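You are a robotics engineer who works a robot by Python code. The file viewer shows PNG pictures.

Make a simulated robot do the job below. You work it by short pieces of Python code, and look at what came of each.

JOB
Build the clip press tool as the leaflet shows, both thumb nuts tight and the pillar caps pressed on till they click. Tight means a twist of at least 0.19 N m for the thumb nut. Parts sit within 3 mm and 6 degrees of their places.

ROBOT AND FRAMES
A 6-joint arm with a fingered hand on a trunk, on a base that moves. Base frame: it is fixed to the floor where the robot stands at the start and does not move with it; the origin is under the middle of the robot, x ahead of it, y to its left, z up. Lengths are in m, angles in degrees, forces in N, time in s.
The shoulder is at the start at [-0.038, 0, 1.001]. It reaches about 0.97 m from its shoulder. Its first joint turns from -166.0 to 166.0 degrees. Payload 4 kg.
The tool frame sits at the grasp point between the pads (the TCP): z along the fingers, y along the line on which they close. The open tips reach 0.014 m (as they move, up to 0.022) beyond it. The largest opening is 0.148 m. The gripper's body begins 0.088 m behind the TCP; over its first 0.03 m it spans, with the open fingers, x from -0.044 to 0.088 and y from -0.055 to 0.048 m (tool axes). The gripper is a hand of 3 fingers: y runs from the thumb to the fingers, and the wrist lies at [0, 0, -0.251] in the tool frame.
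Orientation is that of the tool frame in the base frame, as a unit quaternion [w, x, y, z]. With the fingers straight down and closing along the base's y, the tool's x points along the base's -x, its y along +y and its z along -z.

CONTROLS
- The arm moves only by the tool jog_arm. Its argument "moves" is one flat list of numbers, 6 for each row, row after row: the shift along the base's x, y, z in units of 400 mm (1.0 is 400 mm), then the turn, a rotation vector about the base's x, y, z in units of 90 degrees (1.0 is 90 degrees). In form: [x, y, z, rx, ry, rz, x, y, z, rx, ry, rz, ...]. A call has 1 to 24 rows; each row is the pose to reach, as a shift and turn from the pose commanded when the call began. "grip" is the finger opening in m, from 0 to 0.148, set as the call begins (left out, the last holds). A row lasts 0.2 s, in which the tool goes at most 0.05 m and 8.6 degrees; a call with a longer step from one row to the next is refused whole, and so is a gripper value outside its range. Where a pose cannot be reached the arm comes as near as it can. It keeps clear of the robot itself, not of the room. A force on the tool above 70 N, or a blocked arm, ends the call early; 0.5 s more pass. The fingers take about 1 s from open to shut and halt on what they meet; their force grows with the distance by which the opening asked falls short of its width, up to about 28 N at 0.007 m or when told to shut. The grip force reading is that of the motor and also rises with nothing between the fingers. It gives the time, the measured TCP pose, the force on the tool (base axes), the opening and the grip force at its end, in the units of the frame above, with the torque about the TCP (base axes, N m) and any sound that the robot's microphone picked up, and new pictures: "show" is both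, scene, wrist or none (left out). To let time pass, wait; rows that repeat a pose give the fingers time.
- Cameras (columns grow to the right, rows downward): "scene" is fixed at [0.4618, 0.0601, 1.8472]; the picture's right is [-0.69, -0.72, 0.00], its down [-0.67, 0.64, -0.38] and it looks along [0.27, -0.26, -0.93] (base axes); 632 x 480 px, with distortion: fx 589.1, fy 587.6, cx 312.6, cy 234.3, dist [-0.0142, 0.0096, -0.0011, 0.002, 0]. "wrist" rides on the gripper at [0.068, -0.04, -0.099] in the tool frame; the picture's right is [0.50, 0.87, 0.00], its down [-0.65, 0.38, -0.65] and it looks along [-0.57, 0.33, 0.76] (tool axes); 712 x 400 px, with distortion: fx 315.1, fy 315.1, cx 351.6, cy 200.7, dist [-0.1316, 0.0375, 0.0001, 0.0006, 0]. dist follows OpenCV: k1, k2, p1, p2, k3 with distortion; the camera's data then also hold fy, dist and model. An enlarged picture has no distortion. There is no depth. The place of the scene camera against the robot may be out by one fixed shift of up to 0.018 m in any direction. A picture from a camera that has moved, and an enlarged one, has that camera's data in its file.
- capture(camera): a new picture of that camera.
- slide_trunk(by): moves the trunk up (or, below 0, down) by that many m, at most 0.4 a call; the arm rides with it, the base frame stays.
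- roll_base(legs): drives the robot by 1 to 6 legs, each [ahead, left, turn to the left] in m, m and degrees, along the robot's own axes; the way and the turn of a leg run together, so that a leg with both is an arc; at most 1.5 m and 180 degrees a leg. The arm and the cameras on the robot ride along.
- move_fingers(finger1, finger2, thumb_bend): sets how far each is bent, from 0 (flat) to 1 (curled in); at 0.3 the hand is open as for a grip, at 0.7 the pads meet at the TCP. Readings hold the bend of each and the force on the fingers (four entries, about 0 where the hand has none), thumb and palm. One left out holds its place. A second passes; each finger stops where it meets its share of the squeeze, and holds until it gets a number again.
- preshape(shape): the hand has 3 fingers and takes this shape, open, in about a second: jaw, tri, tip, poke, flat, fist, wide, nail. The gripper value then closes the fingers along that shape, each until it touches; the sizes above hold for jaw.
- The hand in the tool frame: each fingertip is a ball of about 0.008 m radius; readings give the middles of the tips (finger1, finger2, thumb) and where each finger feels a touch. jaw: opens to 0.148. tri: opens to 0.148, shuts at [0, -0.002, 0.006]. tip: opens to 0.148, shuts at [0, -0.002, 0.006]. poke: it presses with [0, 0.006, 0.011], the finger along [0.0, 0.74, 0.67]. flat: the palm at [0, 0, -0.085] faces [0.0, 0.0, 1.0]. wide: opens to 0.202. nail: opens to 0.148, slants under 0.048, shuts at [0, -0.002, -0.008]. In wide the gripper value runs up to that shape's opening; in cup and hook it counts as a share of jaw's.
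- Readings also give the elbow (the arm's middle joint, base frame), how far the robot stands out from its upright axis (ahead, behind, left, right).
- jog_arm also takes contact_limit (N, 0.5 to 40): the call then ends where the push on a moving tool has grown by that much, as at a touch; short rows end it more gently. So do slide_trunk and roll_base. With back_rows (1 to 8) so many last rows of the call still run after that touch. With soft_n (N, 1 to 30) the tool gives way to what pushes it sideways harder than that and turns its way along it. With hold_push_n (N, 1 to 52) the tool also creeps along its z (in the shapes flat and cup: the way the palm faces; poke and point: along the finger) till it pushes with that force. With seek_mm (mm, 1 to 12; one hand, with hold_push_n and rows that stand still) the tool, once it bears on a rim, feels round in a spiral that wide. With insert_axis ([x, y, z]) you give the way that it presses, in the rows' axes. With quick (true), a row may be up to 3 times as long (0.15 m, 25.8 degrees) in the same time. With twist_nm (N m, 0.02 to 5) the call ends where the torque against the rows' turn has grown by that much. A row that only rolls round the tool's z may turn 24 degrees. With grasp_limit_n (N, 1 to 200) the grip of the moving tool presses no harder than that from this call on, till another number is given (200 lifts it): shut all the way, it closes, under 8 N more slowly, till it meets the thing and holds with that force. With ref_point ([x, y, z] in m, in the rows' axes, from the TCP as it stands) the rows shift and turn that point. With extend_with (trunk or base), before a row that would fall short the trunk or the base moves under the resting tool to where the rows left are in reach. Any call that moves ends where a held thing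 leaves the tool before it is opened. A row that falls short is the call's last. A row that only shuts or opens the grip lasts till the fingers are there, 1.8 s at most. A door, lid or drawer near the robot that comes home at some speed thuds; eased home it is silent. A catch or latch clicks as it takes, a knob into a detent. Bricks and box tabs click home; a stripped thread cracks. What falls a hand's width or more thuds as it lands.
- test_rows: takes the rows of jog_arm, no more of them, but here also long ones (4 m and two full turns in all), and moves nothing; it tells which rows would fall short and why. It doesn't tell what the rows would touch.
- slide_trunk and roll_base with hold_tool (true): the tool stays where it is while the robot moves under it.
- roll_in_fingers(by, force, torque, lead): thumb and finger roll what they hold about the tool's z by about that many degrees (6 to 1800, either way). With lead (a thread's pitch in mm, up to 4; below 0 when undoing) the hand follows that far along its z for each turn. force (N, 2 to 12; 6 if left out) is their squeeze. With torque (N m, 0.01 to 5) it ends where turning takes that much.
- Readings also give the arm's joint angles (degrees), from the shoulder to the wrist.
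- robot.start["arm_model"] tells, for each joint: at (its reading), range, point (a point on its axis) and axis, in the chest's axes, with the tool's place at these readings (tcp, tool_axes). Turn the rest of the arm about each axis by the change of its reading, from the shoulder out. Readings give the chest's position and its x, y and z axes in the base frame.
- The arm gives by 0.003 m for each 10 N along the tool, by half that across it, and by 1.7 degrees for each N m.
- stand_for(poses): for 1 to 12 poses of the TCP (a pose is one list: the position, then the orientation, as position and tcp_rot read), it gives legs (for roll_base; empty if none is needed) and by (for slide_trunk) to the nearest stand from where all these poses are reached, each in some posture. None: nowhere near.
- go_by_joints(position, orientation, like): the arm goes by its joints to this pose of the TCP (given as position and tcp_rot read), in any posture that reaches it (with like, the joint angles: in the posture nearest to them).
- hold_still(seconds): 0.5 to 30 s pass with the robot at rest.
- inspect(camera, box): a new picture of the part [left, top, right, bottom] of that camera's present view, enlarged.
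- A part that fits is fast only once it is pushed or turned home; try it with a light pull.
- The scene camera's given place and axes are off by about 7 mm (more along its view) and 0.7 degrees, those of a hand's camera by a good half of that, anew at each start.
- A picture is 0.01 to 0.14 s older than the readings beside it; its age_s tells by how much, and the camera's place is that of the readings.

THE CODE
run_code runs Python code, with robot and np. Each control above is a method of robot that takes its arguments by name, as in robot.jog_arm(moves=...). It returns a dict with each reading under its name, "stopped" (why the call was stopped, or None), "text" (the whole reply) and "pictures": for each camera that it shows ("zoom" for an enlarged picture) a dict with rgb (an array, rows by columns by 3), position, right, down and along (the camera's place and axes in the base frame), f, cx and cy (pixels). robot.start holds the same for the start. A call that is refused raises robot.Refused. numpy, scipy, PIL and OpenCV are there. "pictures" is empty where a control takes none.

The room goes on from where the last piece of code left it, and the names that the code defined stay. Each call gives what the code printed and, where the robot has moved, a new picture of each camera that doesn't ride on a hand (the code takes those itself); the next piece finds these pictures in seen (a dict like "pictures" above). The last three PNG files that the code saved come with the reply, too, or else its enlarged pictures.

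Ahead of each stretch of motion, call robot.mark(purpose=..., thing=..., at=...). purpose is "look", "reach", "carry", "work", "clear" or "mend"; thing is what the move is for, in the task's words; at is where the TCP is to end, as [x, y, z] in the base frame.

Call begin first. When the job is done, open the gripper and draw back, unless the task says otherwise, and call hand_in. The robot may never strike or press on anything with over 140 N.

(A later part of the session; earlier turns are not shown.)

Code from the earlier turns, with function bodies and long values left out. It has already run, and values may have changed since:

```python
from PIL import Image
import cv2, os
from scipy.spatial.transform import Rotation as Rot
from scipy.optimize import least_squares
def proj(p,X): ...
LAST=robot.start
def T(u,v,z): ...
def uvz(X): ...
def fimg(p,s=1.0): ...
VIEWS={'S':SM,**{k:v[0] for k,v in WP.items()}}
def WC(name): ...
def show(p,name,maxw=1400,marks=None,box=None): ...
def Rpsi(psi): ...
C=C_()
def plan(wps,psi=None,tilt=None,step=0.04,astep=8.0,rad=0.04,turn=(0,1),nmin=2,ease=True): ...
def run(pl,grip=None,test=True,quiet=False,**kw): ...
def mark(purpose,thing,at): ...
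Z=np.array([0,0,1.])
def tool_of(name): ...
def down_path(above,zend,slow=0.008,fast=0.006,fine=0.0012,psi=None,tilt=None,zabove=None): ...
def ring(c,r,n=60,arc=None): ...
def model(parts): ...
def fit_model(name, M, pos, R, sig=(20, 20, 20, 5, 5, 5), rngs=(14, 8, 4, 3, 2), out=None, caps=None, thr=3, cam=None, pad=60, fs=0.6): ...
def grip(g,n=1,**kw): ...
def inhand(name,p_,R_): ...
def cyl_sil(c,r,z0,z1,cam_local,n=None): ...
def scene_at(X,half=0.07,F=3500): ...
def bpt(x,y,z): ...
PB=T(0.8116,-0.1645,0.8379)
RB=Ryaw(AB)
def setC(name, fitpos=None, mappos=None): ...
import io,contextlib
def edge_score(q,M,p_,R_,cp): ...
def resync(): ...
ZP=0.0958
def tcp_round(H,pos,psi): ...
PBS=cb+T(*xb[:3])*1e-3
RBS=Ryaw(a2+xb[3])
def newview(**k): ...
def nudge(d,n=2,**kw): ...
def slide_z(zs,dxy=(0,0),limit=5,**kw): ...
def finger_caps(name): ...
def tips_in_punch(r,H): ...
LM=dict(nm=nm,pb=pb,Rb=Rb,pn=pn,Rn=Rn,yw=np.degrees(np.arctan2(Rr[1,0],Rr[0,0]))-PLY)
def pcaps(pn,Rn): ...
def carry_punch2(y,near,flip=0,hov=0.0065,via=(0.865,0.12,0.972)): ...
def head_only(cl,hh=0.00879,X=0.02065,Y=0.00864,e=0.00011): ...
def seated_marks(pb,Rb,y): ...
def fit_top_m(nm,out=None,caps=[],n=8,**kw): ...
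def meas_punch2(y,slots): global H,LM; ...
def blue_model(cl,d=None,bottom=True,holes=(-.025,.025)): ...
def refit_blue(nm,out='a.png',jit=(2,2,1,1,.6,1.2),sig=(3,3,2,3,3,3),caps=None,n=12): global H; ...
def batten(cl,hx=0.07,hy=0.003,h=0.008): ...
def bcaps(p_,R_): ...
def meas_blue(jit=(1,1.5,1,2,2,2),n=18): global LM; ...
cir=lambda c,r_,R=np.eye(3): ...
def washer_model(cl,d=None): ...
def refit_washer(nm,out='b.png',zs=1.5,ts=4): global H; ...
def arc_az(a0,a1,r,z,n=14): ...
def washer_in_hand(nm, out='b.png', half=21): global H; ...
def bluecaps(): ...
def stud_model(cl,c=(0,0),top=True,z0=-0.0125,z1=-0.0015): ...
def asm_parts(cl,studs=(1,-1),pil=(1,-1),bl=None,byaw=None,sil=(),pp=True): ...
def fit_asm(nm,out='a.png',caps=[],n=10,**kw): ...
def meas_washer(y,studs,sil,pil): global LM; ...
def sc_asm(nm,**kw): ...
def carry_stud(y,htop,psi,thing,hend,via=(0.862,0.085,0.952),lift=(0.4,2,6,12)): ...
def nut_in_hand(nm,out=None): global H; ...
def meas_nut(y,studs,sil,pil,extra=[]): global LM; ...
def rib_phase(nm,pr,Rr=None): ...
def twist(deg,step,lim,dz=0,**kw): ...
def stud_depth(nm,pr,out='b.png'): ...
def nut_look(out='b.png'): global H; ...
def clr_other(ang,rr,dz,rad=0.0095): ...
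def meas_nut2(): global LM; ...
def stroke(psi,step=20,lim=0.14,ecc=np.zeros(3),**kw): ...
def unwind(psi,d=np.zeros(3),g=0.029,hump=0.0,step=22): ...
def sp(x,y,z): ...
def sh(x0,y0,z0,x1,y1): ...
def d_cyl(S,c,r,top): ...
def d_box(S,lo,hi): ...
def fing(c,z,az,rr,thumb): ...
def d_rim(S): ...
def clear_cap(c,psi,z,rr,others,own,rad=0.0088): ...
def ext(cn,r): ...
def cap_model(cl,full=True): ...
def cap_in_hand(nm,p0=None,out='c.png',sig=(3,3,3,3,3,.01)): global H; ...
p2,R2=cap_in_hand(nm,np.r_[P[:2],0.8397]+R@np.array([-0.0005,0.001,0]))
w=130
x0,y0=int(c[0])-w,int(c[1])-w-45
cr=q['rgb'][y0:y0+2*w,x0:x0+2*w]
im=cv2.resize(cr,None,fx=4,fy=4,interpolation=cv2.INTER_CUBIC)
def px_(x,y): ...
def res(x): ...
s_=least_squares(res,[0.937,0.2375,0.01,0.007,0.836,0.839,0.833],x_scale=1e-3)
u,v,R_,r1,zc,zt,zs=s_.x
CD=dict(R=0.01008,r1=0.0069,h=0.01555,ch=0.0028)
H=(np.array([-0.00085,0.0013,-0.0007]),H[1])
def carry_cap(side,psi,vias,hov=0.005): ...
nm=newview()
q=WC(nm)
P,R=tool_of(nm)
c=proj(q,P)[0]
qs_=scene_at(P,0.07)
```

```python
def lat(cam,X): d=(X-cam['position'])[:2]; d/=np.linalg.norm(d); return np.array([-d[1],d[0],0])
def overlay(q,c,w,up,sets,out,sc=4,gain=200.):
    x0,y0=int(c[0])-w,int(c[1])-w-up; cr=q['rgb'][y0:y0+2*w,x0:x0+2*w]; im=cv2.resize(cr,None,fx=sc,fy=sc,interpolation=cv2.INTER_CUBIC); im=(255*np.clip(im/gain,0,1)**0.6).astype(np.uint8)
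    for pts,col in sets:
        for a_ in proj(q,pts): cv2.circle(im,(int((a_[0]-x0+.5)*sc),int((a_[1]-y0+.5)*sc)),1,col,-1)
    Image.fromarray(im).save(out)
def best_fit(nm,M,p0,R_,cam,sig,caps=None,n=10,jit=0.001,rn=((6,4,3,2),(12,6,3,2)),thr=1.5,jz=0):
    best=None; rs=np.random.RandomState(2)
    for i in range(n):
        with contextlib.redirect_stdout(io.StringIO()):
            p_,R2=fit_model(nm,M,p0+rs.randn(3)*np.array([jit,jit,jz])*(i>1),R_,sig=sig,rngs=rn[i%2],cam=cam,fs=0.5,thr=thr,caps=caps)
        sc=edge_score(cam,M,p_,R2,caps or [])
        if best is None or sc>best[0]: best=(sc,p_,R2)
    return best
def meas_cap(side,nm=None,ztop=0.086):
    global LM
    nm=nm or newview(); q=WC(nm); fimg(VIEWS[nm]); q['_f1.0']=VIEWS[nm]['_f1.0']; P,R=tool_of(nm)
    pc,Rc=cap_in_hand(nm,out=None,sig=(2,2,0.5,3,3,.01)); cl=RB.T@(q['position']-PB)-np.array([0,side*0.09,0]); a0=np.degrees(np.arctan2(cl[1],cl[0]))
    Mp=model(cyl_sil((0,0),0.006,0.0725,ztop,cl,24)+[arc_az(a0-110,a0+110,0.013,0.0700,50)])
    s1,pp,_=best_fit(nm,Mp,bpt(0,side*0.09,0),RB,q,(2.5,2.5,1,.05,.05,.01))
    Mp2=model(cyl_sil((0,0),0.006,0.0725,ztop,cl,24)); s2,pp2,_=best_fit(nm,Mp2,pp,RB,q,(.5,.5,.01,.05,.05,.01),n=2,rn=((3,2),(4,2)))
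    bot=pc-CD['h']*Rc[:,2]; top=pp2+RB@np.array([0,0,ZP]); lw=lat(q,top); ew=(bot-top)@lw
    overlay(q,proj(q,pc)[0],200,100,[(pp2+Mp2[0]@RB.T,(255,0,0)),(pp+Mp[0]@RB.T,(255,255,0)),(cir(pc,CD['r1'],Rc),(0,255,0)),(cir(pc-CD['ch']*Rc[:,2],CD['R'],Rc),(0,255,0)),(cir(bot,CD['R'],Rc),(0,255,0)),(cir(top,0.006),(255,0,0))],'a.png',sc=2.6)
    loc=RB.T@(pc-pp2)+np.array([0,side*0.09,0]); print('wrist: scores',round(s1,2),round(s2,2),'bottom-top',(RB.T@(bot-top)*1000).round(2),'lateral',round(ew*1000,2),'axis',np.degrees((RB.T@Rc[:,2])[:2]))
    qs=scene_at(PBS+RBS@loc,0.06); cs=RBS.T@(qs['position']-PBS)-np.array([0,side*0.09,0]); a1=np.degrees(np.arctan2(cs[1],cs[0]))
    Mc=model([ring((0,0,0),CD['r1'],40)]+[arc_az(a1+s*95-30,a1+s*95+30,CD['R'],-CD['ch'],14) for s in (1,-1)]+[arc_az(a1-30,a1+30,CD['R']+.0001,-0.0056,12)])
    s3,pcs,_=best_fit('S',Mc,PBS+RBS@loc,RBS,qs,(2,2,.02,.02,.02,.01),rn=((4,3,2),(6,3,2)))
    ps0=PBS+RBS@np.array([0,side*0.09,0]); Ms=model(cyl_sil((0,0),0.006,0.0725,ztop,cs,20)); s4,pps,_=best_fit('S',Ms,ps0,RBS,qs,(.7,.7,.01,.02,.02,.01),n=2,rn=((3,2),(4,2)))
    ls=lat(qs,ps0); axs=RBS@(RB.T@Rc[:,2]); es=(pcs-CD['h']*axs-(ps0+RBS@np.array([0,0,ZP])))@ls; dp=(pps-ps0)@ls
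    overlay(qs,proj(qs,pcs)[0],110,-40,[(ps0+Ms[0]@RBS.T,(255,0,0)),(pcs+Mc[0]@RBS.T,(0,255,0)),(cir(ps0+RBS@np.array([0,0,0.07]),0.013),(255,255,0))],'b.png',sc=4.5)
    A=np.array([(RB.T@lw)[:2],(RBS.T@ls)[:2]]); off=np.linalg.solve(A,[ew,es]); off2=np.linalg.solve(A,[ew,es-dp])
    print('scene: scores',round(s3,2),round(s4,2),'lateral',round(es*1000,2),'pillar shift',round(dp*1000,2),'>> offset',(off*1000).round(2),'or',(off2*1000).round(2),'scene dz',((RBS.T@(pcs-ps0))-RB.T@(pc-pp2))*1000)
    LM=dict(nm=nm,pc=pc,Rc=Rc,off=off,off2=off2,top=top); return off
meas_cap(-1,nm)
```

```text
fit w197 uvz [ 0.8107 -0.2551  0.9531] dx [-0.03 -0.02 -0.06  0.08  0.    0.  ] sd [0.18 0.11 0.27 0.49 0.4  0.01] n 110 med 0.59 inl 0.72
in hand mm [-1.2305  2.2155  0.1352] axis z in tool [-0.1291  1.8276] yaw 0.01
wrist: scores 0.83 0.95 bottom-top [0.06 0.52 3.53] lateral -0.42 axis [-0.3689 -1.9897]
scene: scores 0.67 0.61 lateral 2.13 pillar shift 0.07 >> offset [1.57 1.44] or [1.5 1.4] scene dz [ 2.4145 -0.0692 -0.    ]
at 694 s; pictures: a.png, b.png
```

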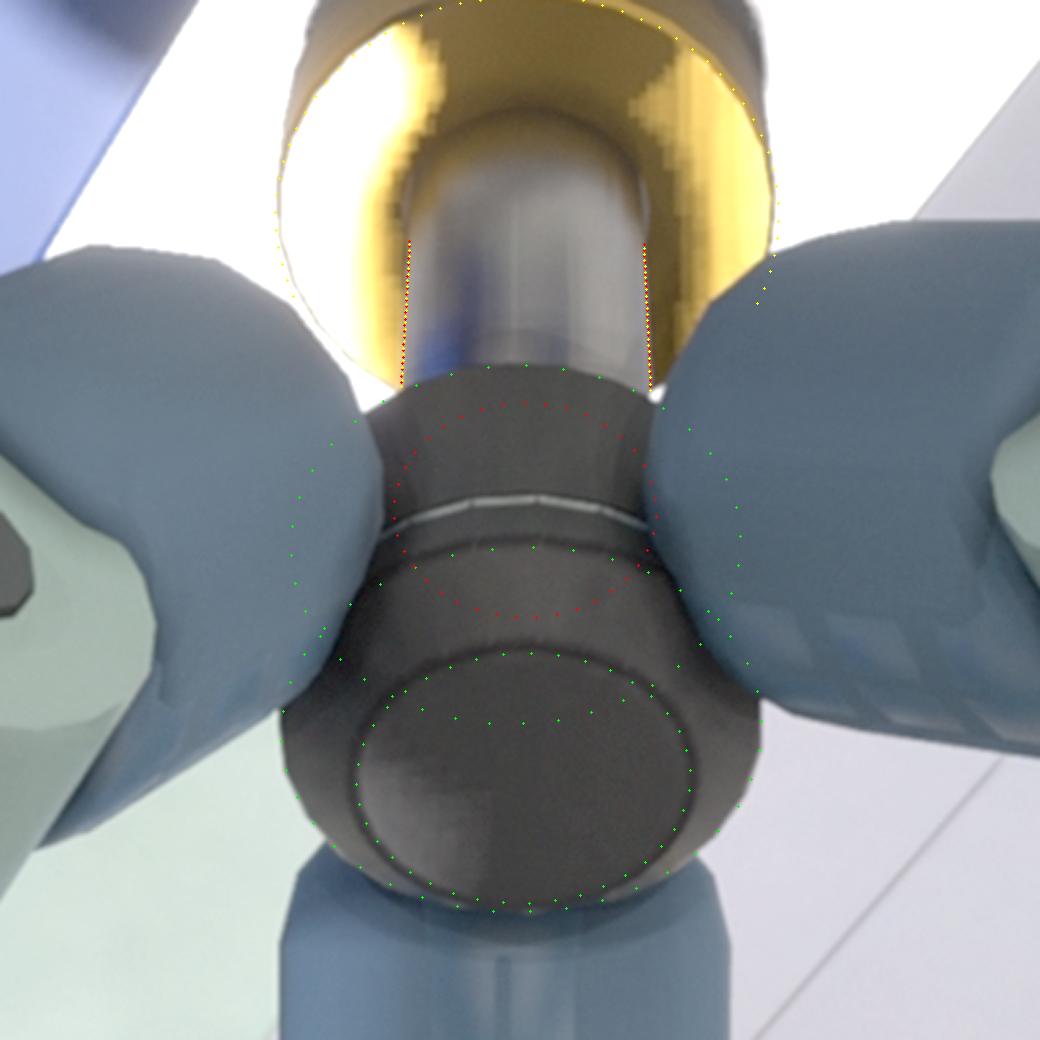

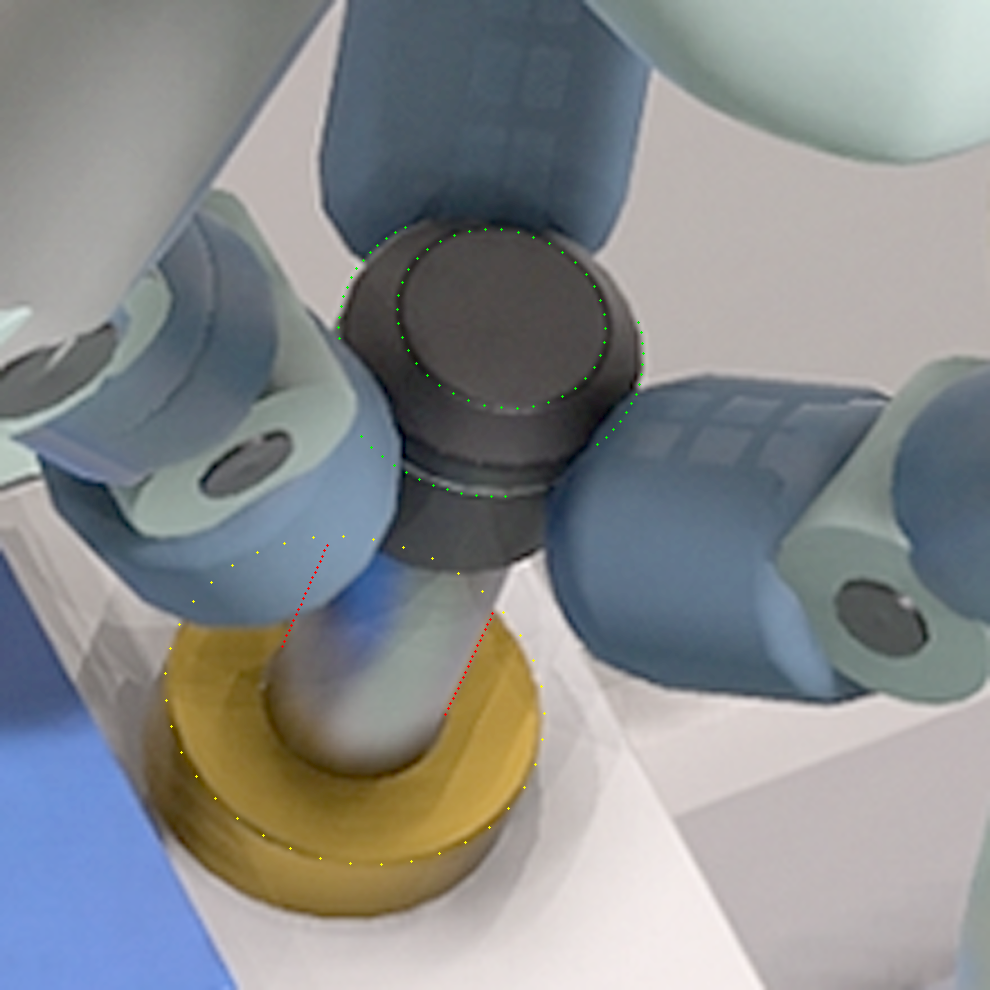

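```python
r=nudge((-0.0012,-0.0011,-0.0035)); meas_cap(-1,ztop=0.084)
```

```text
t 694.5 stop None | uvz [ 0.8102 -0.2531  0.9497] F [-0.5, -0.8, 0.1] T [0.0, 0.02, 0.01] w 0.0164 gf 7.8 
    read-cmd mm [ 0.8791  1.1836 -0.35  ] psi -179.98 -180 tilt [-0.0478 -0.3593] j [34.1, 56.2, 0.0, 52.7, 3.6, 66.3, 54.7] chest z 1.1573
fit w198 uvz [ 0.8093 -0.2551  0.9492] dx [-0.01 -0.02 -0.03  0.04  0.01  0.  ] sd [0.18 0.11 0.27 0.49 0.41 0.01] n 110 med 0.63 inl 0.71
in hand mm [-1.2756  2.2284  0.1945] axis z in tool [-0.2605  1.7141] yaw 0.01
wrist: scores 0.8 0.96 bottom-top [-1.22 -0.77 -0.54] lateral 0.03 axis [-0.5741 -1.8756]
scene: scores 0.66 0.58 lateral 0.72 pillar shift 0.08 >> offset [0.65 0.36] or [0.58 0.32] scene dz [ 2.6892  0.2253 -0.    ]
at 694 s; pictures: scene, a.png, b.png
```

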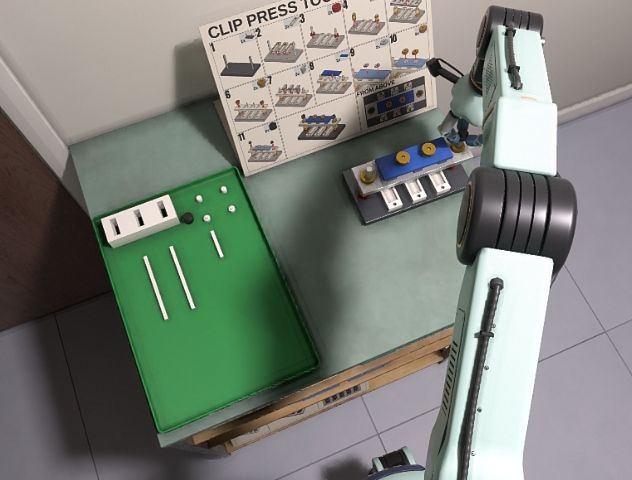

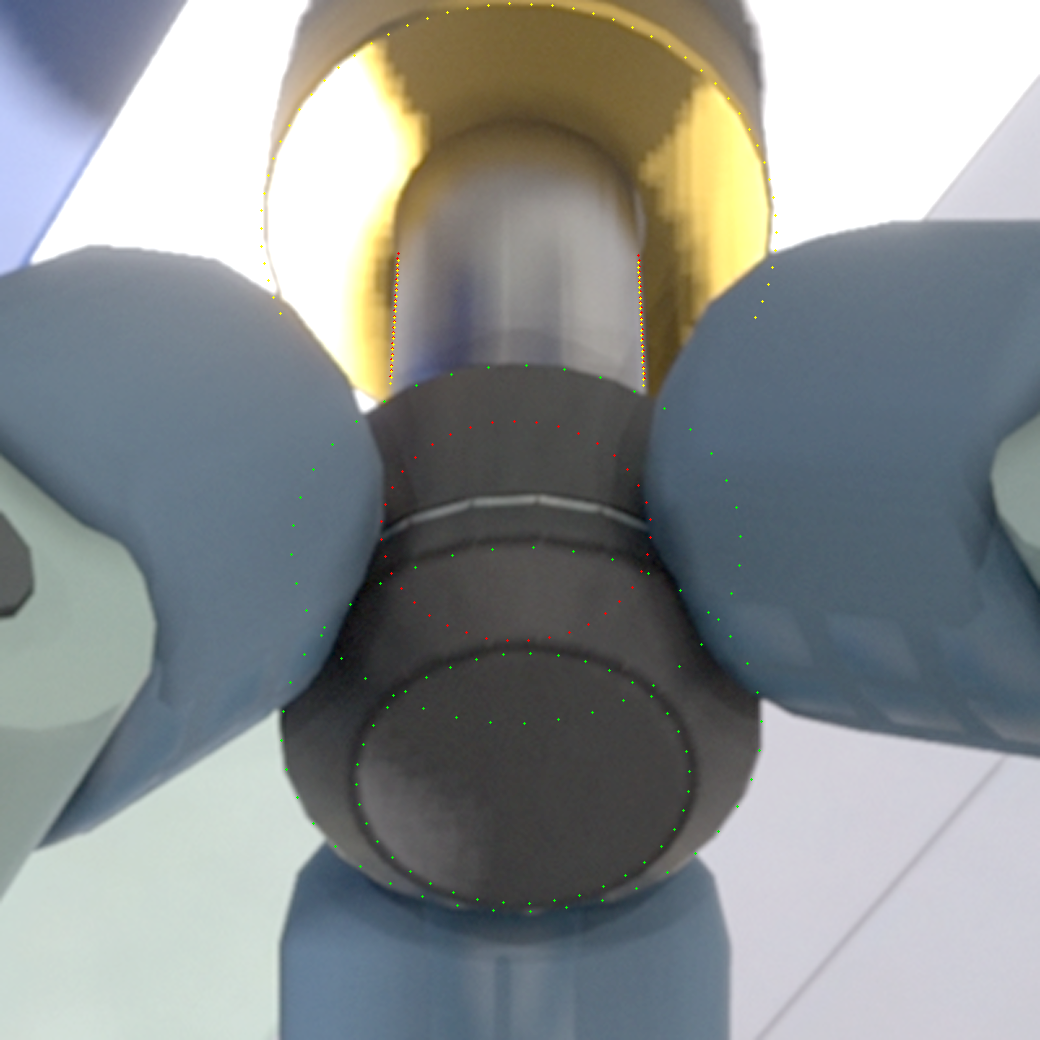

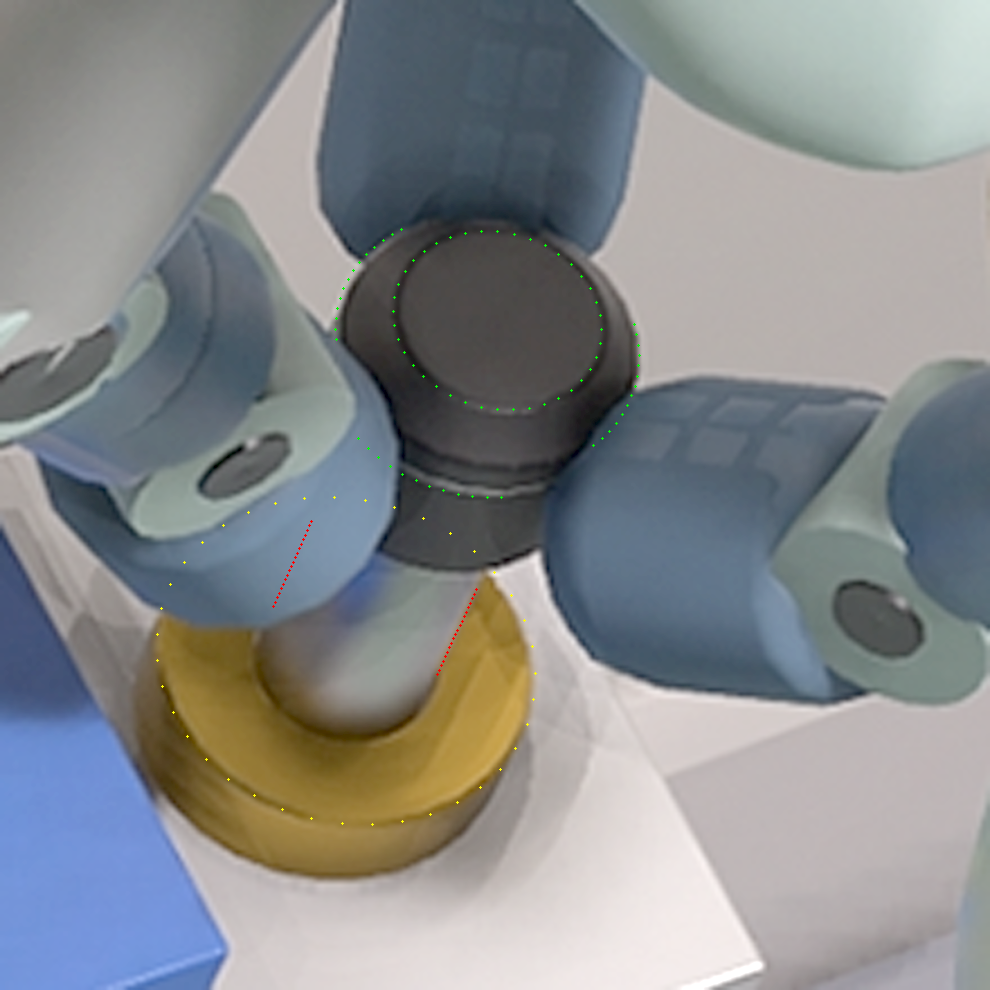

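```python
z00=uvz(np.array(LAST['position']))[2]
r=slide_z([1,2,3,4,5.5,7,8.5,10,11.5,13,14.5],dxy=(-0.0004,-0.00025),limit=4); print([l for l in r['text'].split('\n') if 'sound' in l or 'click' in l or 'hear' in l])
meas_cap(-1,ztop=0.079)
```

```text
t 697.4 stop stopped in row 11: the force on the tool changed by as much as was asked; the commanded pose now lies on the row's line, as far along as the tool got | uvz [ 0.8101 -0.2539  0.9373] F [-0.7, 0.4, 0.9] T [-0.03, 0.01, 0.0] w 0.0167 gf 7.6 
    stopped in row 11: the force on the tool changed by as much as was asked; the commanded pose now lies on the row's line, as far along as the tool got
went mm 12.75 [7.4, 6.8, 0.1, 0.0, 6.8, 0.1] [[0.013, 0.0083, 0.0047], [-0.0126, 0.0067, 0.0044], [-0.0001, -0.0153, 0.0065]]
[]
fit w199 uvz [ 0.8095 -0.2554  0.9395] dx [ 0.12  0.05  0.17 -0.    0.12  0.  ] sd [0.17 0.11 0.25 0.58 0.42 0.01] n 110 med 0.62 inl 0.69
in hand mm [-1.0008  1.6353 -0.8658] axis z in tool [1.2642 1.2202] yaw -0.0
wrist: scores 0.55 0.66 bottom-top [ -1.6   -0.49 -10.  ] lateral -0.4 axis [ 0.9226 -1.3059]
scene: scores 0.7 0.36 lateral -0.1 pillar shift 0.16 >> offset [-0.36  0.25] or [-0.51  0.16] scene dz [1.7385 0.1981 0.0001]
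at 697 s; pictures: scene, a.png, b.png
```

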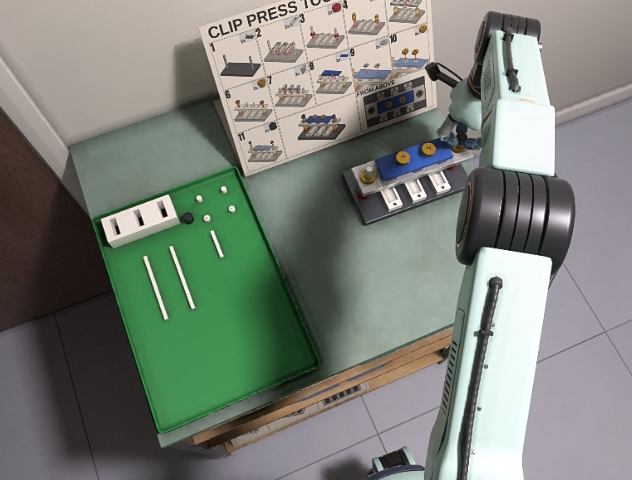

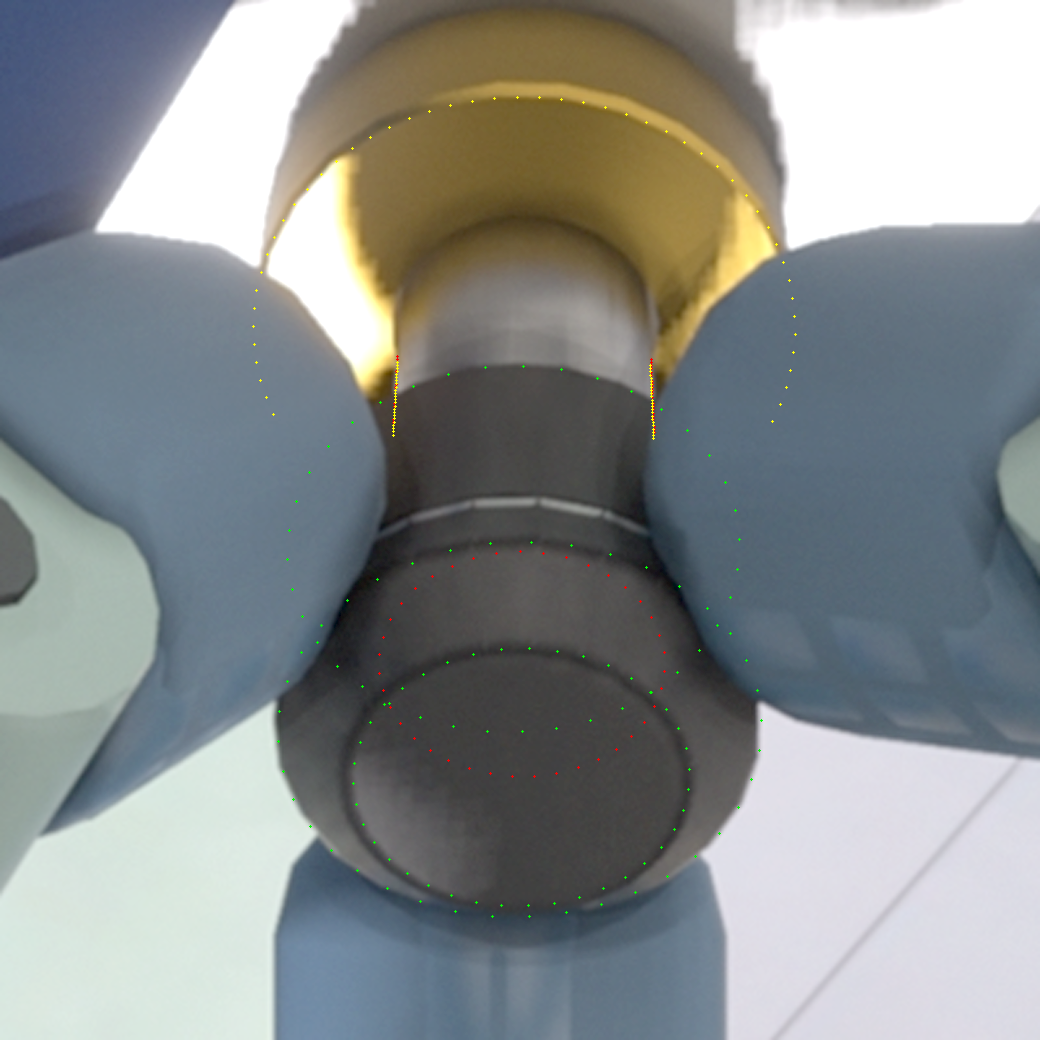

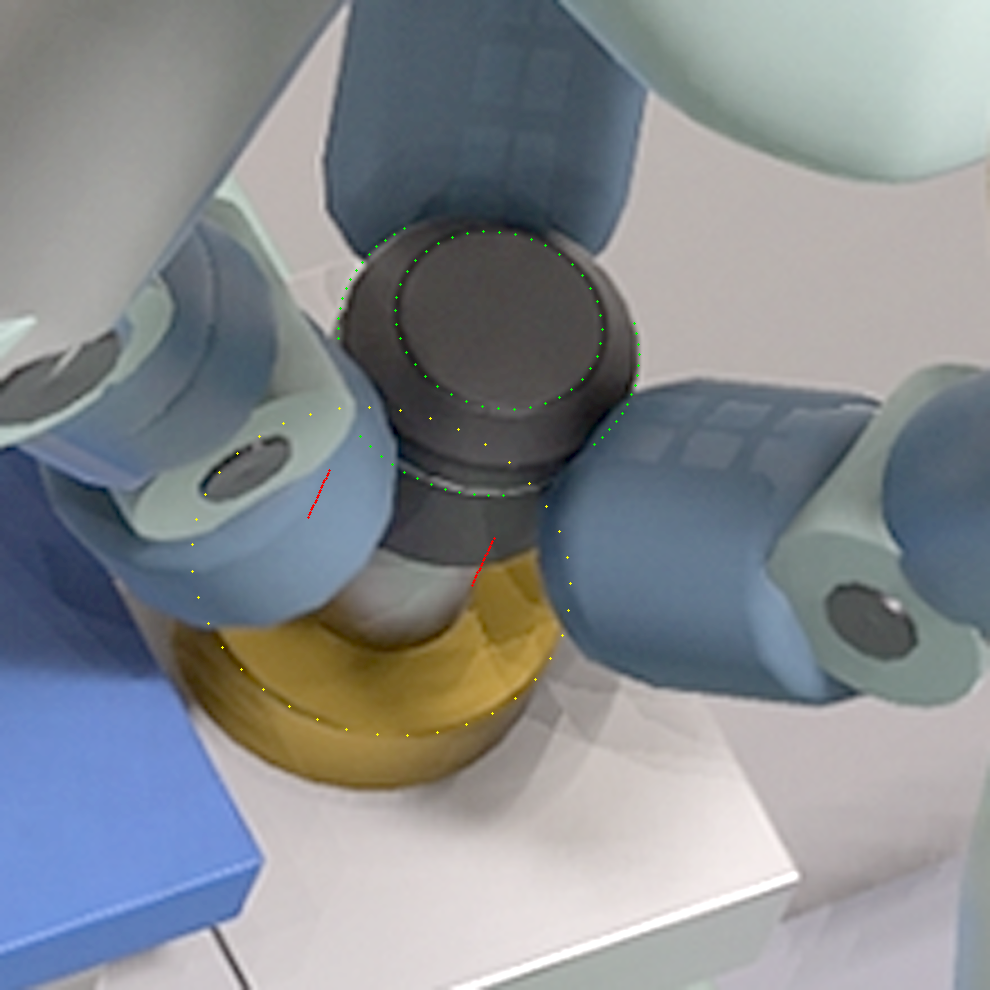

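```python
def snd(r): 
    s=[l for l in r['text'].split('\n') if not any(l.startswith(k) for k in ('t:','position','tcp_rot','contact_force','ft_torque','gripper_width','grasp_force','shape','bend','finger','touch','joint','elbow','trunk','robot x','stands','chest','mean force'))]
    print('   extra:',s); return s
mark('work','pillar cap',C.p-0.004*Z)
r=grip(0.0,n=2,grasp_limit_n=200); snd(r)
r=slide_z([1,2,3,4,5,6,7,8],limit=25); snd(r)
nm=newview(); pc,Rc=cap_in_hand(nm,out='c.png',sig=(2,2,2,3,3,.01))
```

```text
t 698.0 stop None | uvz [ 0.8099 -0.2539  0.9383] F [-0.1, -0.5, 0.3] T [0.03, 0.01, 0.01] w 0.0165 gf 28.5 
    tips [[0.0137, 0.007, 0.0055], [-0.0121, 0.0073, 0.0041], [-0.0001, -0.0129, 0.0046]] ff [25.0, 23.9, 0.1, 0.1, 24.6] touch [[0.0099, 0.0044, 0.0041], [-0.008, 0.0056, 0.0043], [0.0, -0.0095, 0.0043]]
   extra: []
t 699.9 stop None | uvz [ 0.8107 -0.2539  0.9355] F [-0.6, 0.6, 11.3] T [0.04, 0.0, 0.05] w 0.017 gf 28.2 
    read-cmd mm [ 0.6684 -0.0569  6.2   ] psi -179.98 -180 tilt [-0.0478 -0.3593] j [34.0, 57.2, 0.0, 53.3, 3.7, 64.6, 54.6] chest z 1.1573
went mm 8.0 [26.3, 26.8, 0.0, 0.0, 27.3, 0.0] [[0.0135, 0.0059, 0.0039], [-0.0121, 0.0073, 0.0041], [-0.0001, -0.0129, 0.0046]]
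   extra: ['heard: snap']
fit w200 uvz [ 0.8095 -0.2558  0.9386] dx [0.17 0.08 0.22 0.06 0.15 0.  ] sd [0.2  0.12 0.29 0.55 0.4  0.01] n 110 med 0.64 inl 0.61
in hand mm [-0.4306  1.9366 -3.1687] axis z in tool [1.9613 1.807 ] yaw -0.01
at 700 s; pictures: scene, c.png
```

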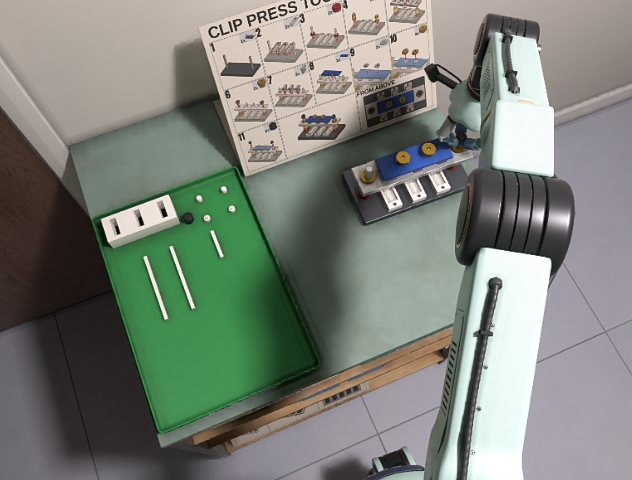

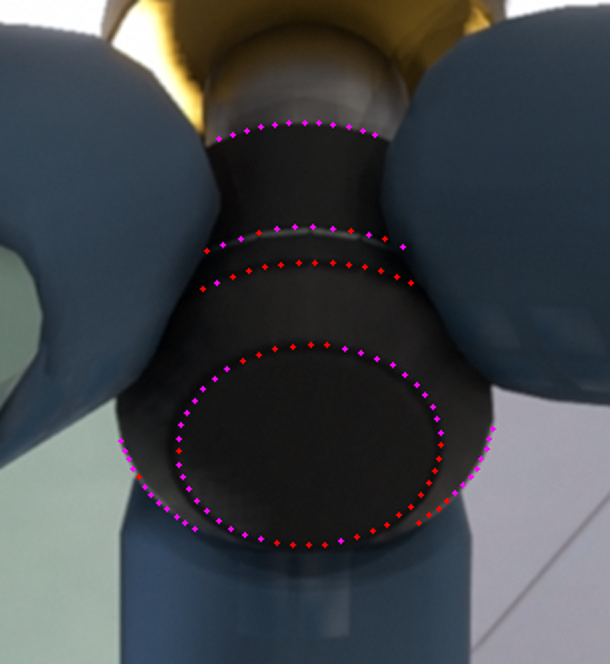

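```python
r=run([(C.p+z*1e-3*Z,C.psi,C.tilt) for z in (3,6,7.3,8.3,8.3,8.3)],grip=0.0,grasp_limit_n=14); snd(r); print(r.get('mean force'),r['finger forces'])
meas_cap(-1,ztop=0.076)
```

```text
Traceback (most recent call last):
  File "code309", line 1, in <module>
    r=run([(C.p+z*1e-3*Z,C.psi,C.tilt) for z in (3,6,7.3,8.3,8.3,8.3)],grip=0.0,grasp_limit_n=14); snd(r); print(r.get('mean force'),r['finger forces'])
  File "code21", line 45, in run
    seg=pl[i:i+24]; mv=rows_of(seg)
                       ~~~~~~~^^^^^
  File "code21", line 39, in rows_of
    rv=(Rc(ps,tl)*Rc(C.psi,C.tilt).inv()).as_rotvec(degrees=True)
        ~~^^^^^^^
TypeError: 'numpy.ndarray' object is not callable
at 700 s; pictures: none, as the robot has not moved
```

```python
def Rc(psi,tilt): return Rot.from_rotvec(tilt,degrees=True)*Rpsi(psi)
r=run([(C.p+z*1e-3*Z,C.psi,C.tilt) for z in (3,6,7.3,8.3,8.3,8.3)],grip=0.0,grasp_limit_n=14); snd(r); print(r.get('mean force'),r['finger forces'])
meas_cap(-1,ztop=0.076)
```

```text
t 701.2 stop None | uvz [ 0.8104 -0.2541  0.9366] F [0.6, -0.3, -2.3] T [0.02, 0.0, 0.03] w 0.0166 gf 13.6 
    read-cmd mm [ 0.2968 -0.2048 -1.    ] psi -179.86 -180 tilt [ 0.156  -0.2034] j [34.1, 57.1, 0.0, 53.1, 3.6, 65.1, 54.6] chest z 1.1575
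   extra: []
[0.54, -0.03, -1.91] [12.5, 12.2, 0.1, 0.0, 12.3, 0.0]
fit w201 uvz [ 0.8086 -0.2552  0.9383] dx [ 0.07  0.02  0.11  0.11  0.03 -0.  ] sd [0.18 0.1  0.25 0.57 0.4  0.01] n 110 med 0.48 inl 0.69
in hand mm [-0.775   1.7163 -1.4439] axis z in tool [1.7259 1.3791] yaw -0.01
wrist: scores 0.6 0.78 bottom-top [ -1.23  -0.94 -11.59] lateral 0.18 axis [ 1.555  -1.4609]
scene: scores 0.68 0.43 lateral 0.09 pillar shift 0.17 >> offset [ 0.21 -0.09] or [ 0.06 -0.18] scene dz [1.77   0.4938 0.    ]
at 701 s; pictures: scene, a.png, b.png
```

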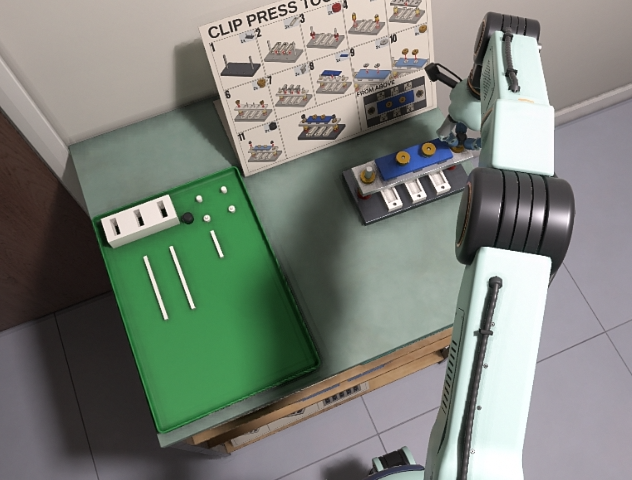

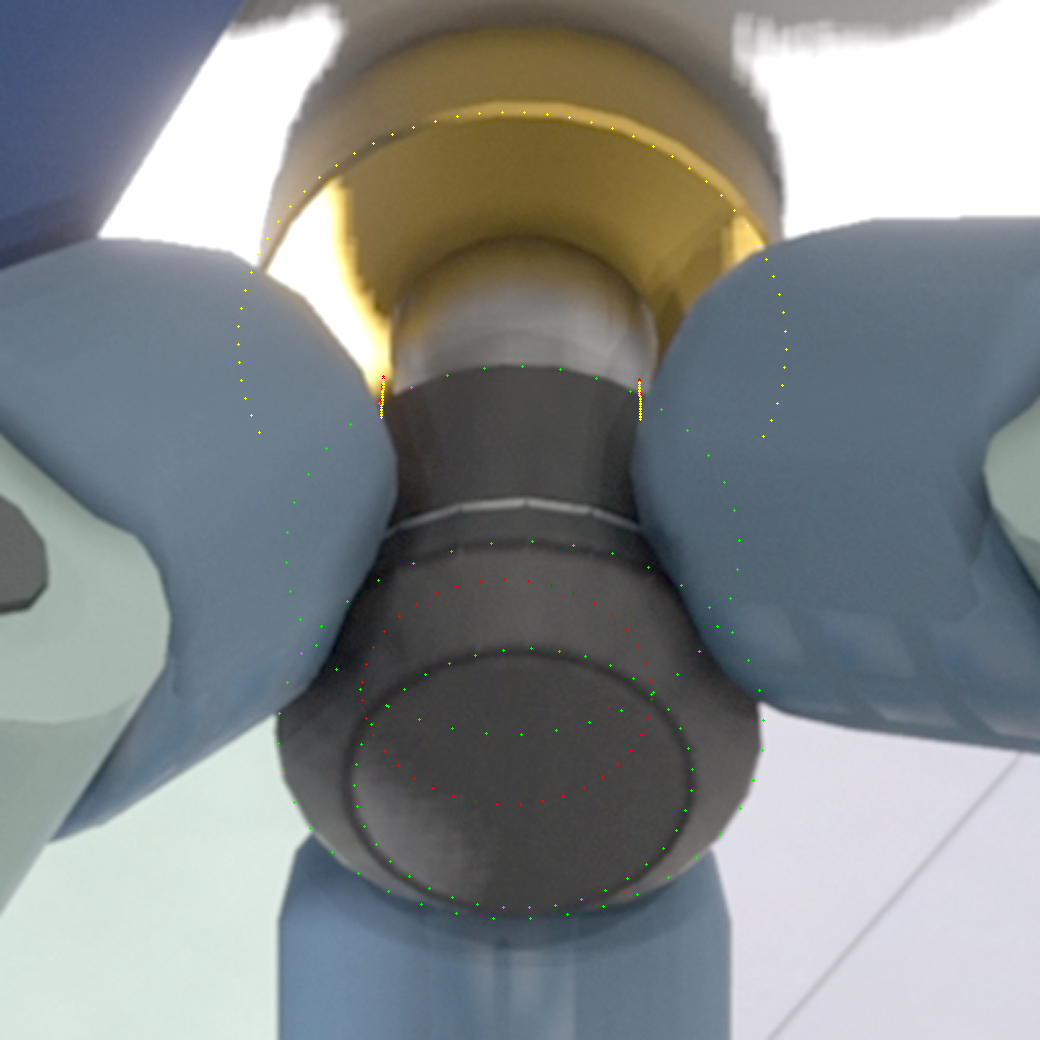

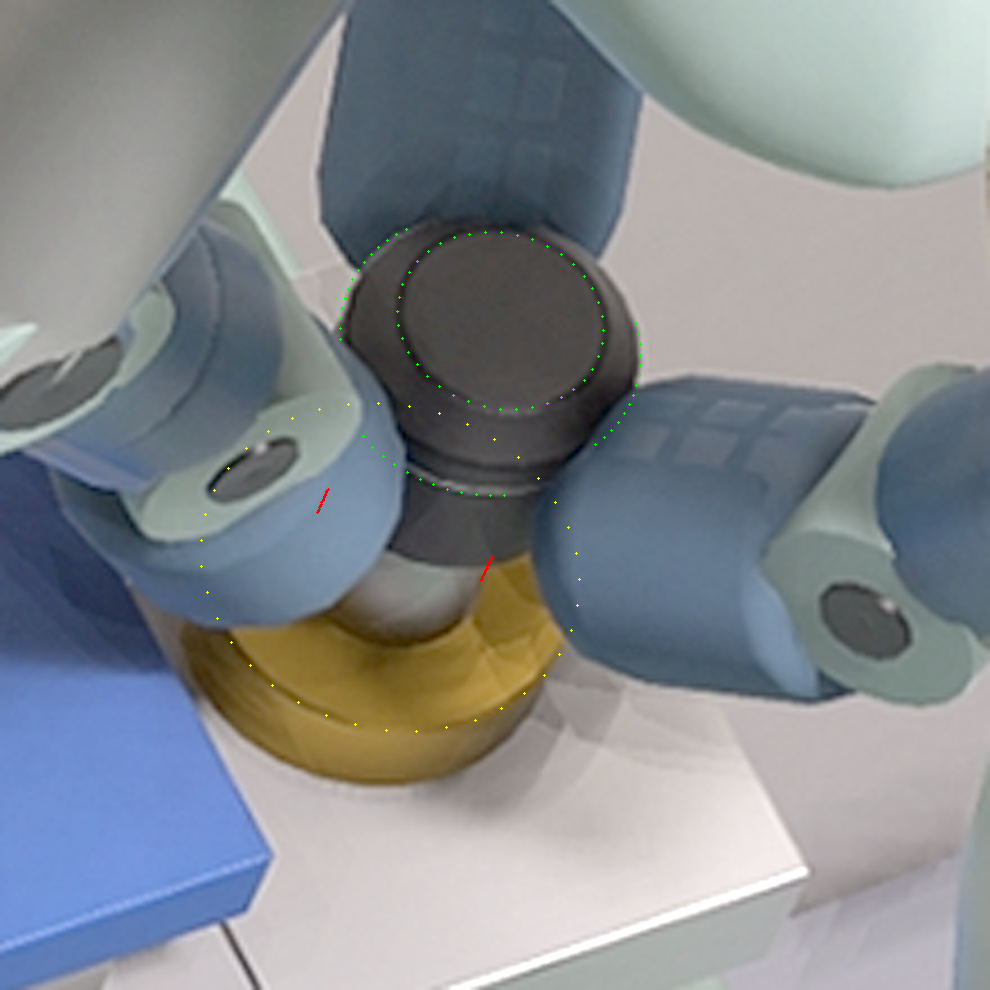

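```python
resync(); mark('clear','pillar cap',C.p+0.03*Z); p0=uvz(C.p)
r=grip(0.030,n=2,grasp_limit_n=20)
u_,v_=0.895-0.003,0.2513+0.002
mark('reach','pillar cap',T(u_,v_,0.8407))
pl=plan([T(p0[0],p0[1],0.972),T(0.825,0.02,0.968),T(u_,v_,0.925),T(u_,v_,0.873)],-153,np.zeros(3),rad=[0.015,0.08,0.04],step=0.04,turn=(0.1,0.85))
print([uvz(p[0]).round(3).tolist() for p in pl])
r=run(pl)
nm=newview(); q=WC(nm); fimg(VIEWS[nm]); q['_f1.0']=VIEWS[nm]['_f1.0']; cp=T(0.895,0.2513,0.8397)
s1,pc,_=best_fit(nm,cap_model(q['position']-cp),cp,np.eye(3),q,(3,3,.2,.05,.05,.01),caps=finger_caps(nm),n=12); print(s1,uvz(pc)); inhand(nm,pc,np.eye(3))
blk=np.array([T(0.8935,0.2692,0.856),T(0.943,0.2692,0.856),T(0.8935,0.2692,0.8242)])
overlay(q,proj(q,pc)[0],330,40,[(cir(pc,CD['r1']),(255,0,0)),(cir(pc-CD['ch']*Z,CD['R']),(255,0,0)),(np.linspace(blk[0],blk[1],30),(255,0,255)),(np.linspace(blk[0],blk[2],20),(255,0,255)),(cir(T(0.8825,0.2187,0.836),0.0026),(255,0,0))],'a.png',sc=1.6,gain=255.)
```

```text
t 702.4 stop None | uvz [ 0.8108 -0.2536  0.9381] F [-0.1, -0.1, -0.3] T [0.03, 0.02, -0.01] w 0.0307 gf 0.1 
    tips [[0.0201, 0.0123, 0.0057], [-0.0201, 0.0116, 0.006], [-0.0001, -0.0225, 0.0055]] ff [0.1, 0.0, 0.1, 0.1, 0.0] touch None
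[[0.81, -0.254, 0.955], [0.812, -0.227, 0.972], [0.814, -0.189, 0.971], [0.816, -0.152, 0.971], [0.818, -0.114, 0.97], [0.82, -0.076, 0.969], [0.822, -0.038, 0.969], [0.826, -0.001, 0.967], [0.832, 0.036, 0.963], [0.841, 0.073, 0.958], [0.85, 0.109, 0.952], [0.861, 0.144, 0.945], [0.871, 0.18, 0.938], [0.881, 0.216, 0.932], [0.89, 0.246, 0.913], [0.892, 0.253, 0.884], [0.892, 0.253, 0.873]]
t 706.2 stop None | uvz [0.8914 0.2529 0.8735] F [-0.5, -0.7, 0.1] T [-0.04, 0.0, -0.03] w 0.0304 gf 0.1 
    read-cmd mm [-0.6405 -0.4004  0.5   ] psi -153.14 -153.0 tilt [-0.2458  0.2662] j [-11.5, 58.4, 0.0, 60.1, -1.5, 56.4, 75.6] chest z 1.1575
0.5781883971123721 [0.8958 0.251  0.8397]
in hand mm [ 3.4669  4.9963 33.9231] axis z in tool [-0.2436  0.0187] yaw 5.24
at 706 s; pictures: scene, a.png
```

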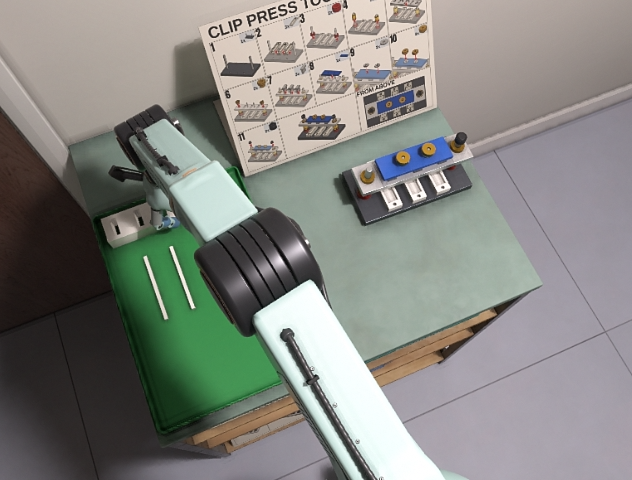

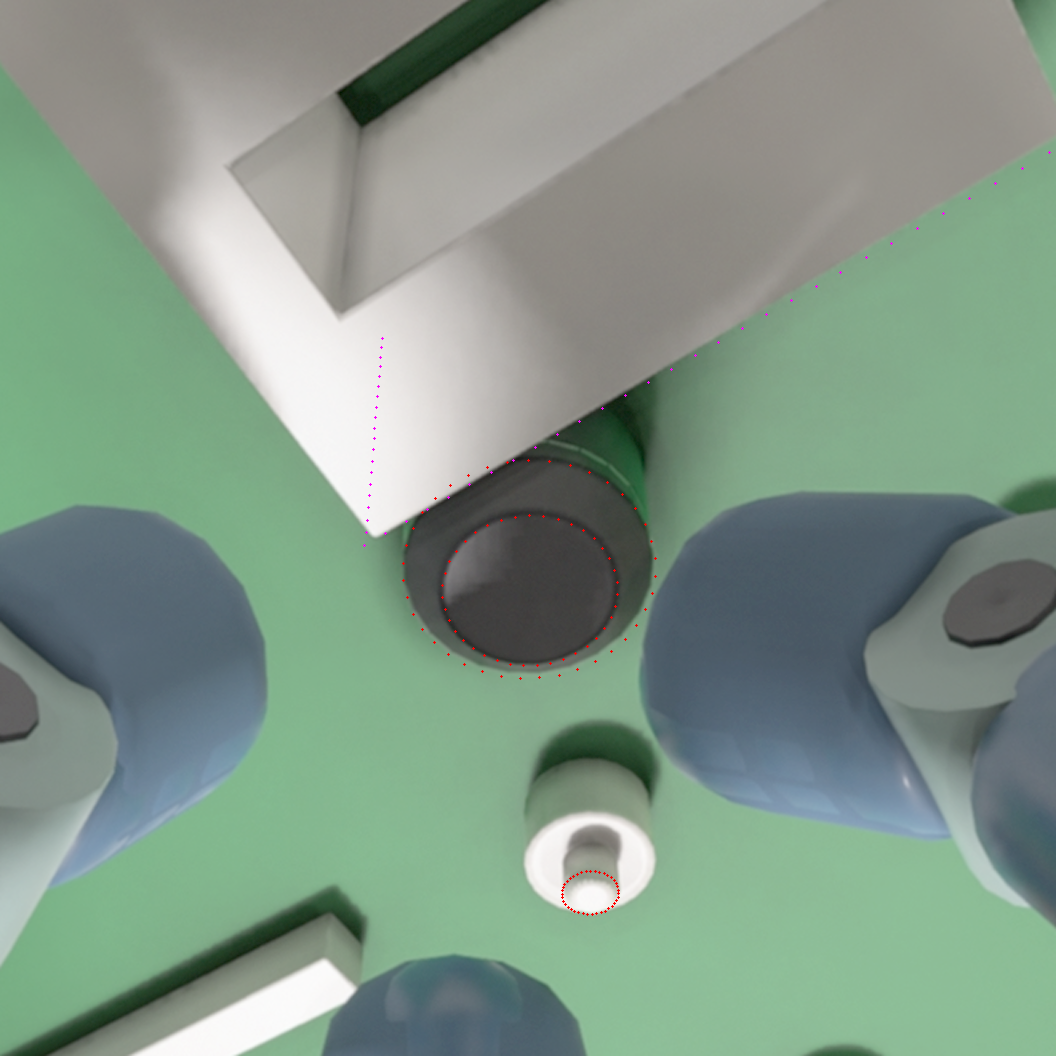

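```python
setC(nm); g=T(0.8958-0.003,0.2510+0.0025,0.8409); mark('reach','pillar cap',g)
r=run(down_path(g+0.024*Z,g[2],slow=0.006,fast=0.006,fine=0.002,psi=-153,tilt=np.zeros(3)),contact_limit=3)
print(r['finger forces'],r['fingertips'],r.get('touch'))
if not r['stopped'] and max(r['finger forces'])<3:
    r=grip(0.0,n=2,grasp_limit_n=8)
nm=newview(); P,R=tool_of(nm); p2,R2=cap_in_hand(nm,np.r_[P[:2],0.8397]+R@np.array([-0.0005,0.001,0]),sig=(3,3,1,3,3,.01)); print(tips_in_punch(LAST,H))
q=WC(nm); c=proj(q,p2)[0]; show(q,'a.png',box=(c[0]-350,c[1]-450,c[0]+350,c[1]+250))
```

```text
setC [0.8906 0.2539 0.8736] was off mm [-1.3946  0.6389  0.605 ] psi -153.06 tilt [-0.1864  0.2375]
t 708.3 stop None | uvz [0.8934 0.2534 0.8419] F [0.4, 0.4, 0.2] T [0.0, 0.0, 0.02] w 0.0304 gf 0.0 
    read-cmd mm [ 0.6216 -0.1026  1.    ] psi -152.57 -153.0 tilt [ 0.1518 -0.0566] j [-11.2, 61.6, 0.0, 59.0, -1.0, 53.9, 74.5] chest z 1.1575
[0.0, 0.0, 0.0, 0.0, 0.1, 0.0] [[0.0201, 0.0123, 0.0057], [-0.0201, 0.0116, 0.006], [-0.0001, -0.0225, 0.0055]] None
t 709.7 stop None | uvz [0.8935 0.2533 0.8414] F [0.0, -0.9, 0.8] T [0.01, 0.0, 0.0] w 0.0182 gf 7.3 
    tips [[0.0124, 0.0074, 0.006], [-0.0133, 0.0069, 0.0053], [0.0001, -0.0163, 0.0049]] ff [6.5, 6.4, 0.1, 0.0, 6.0] touch [[0.0089, 0.0052, 0.0053], [-0.0085, 0.0039, 0.0049], [0.0014, -0.0112, 0.0051]]
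fit w203 uvz [0.8922 0.2522 0.8401] dx [-0.04 -0.04 -0.08  0.01 -0.05 -0.  ] sd [0.3  0.42 0.62 0.86 0.63 0.01] n 110 med 0.81 inl 0.58
in hand mm [-1.1589  0.4953  2.5024] axis z in tool [-0.7909  1.0808] yaw 0.01
[[ 13.5  -7.   -3.6]
 [-12.2  -6.5  -2.5]
 [  1.2  16.7  -2.7]]
at 710 s; pictures: scene, c.png, a.png
```

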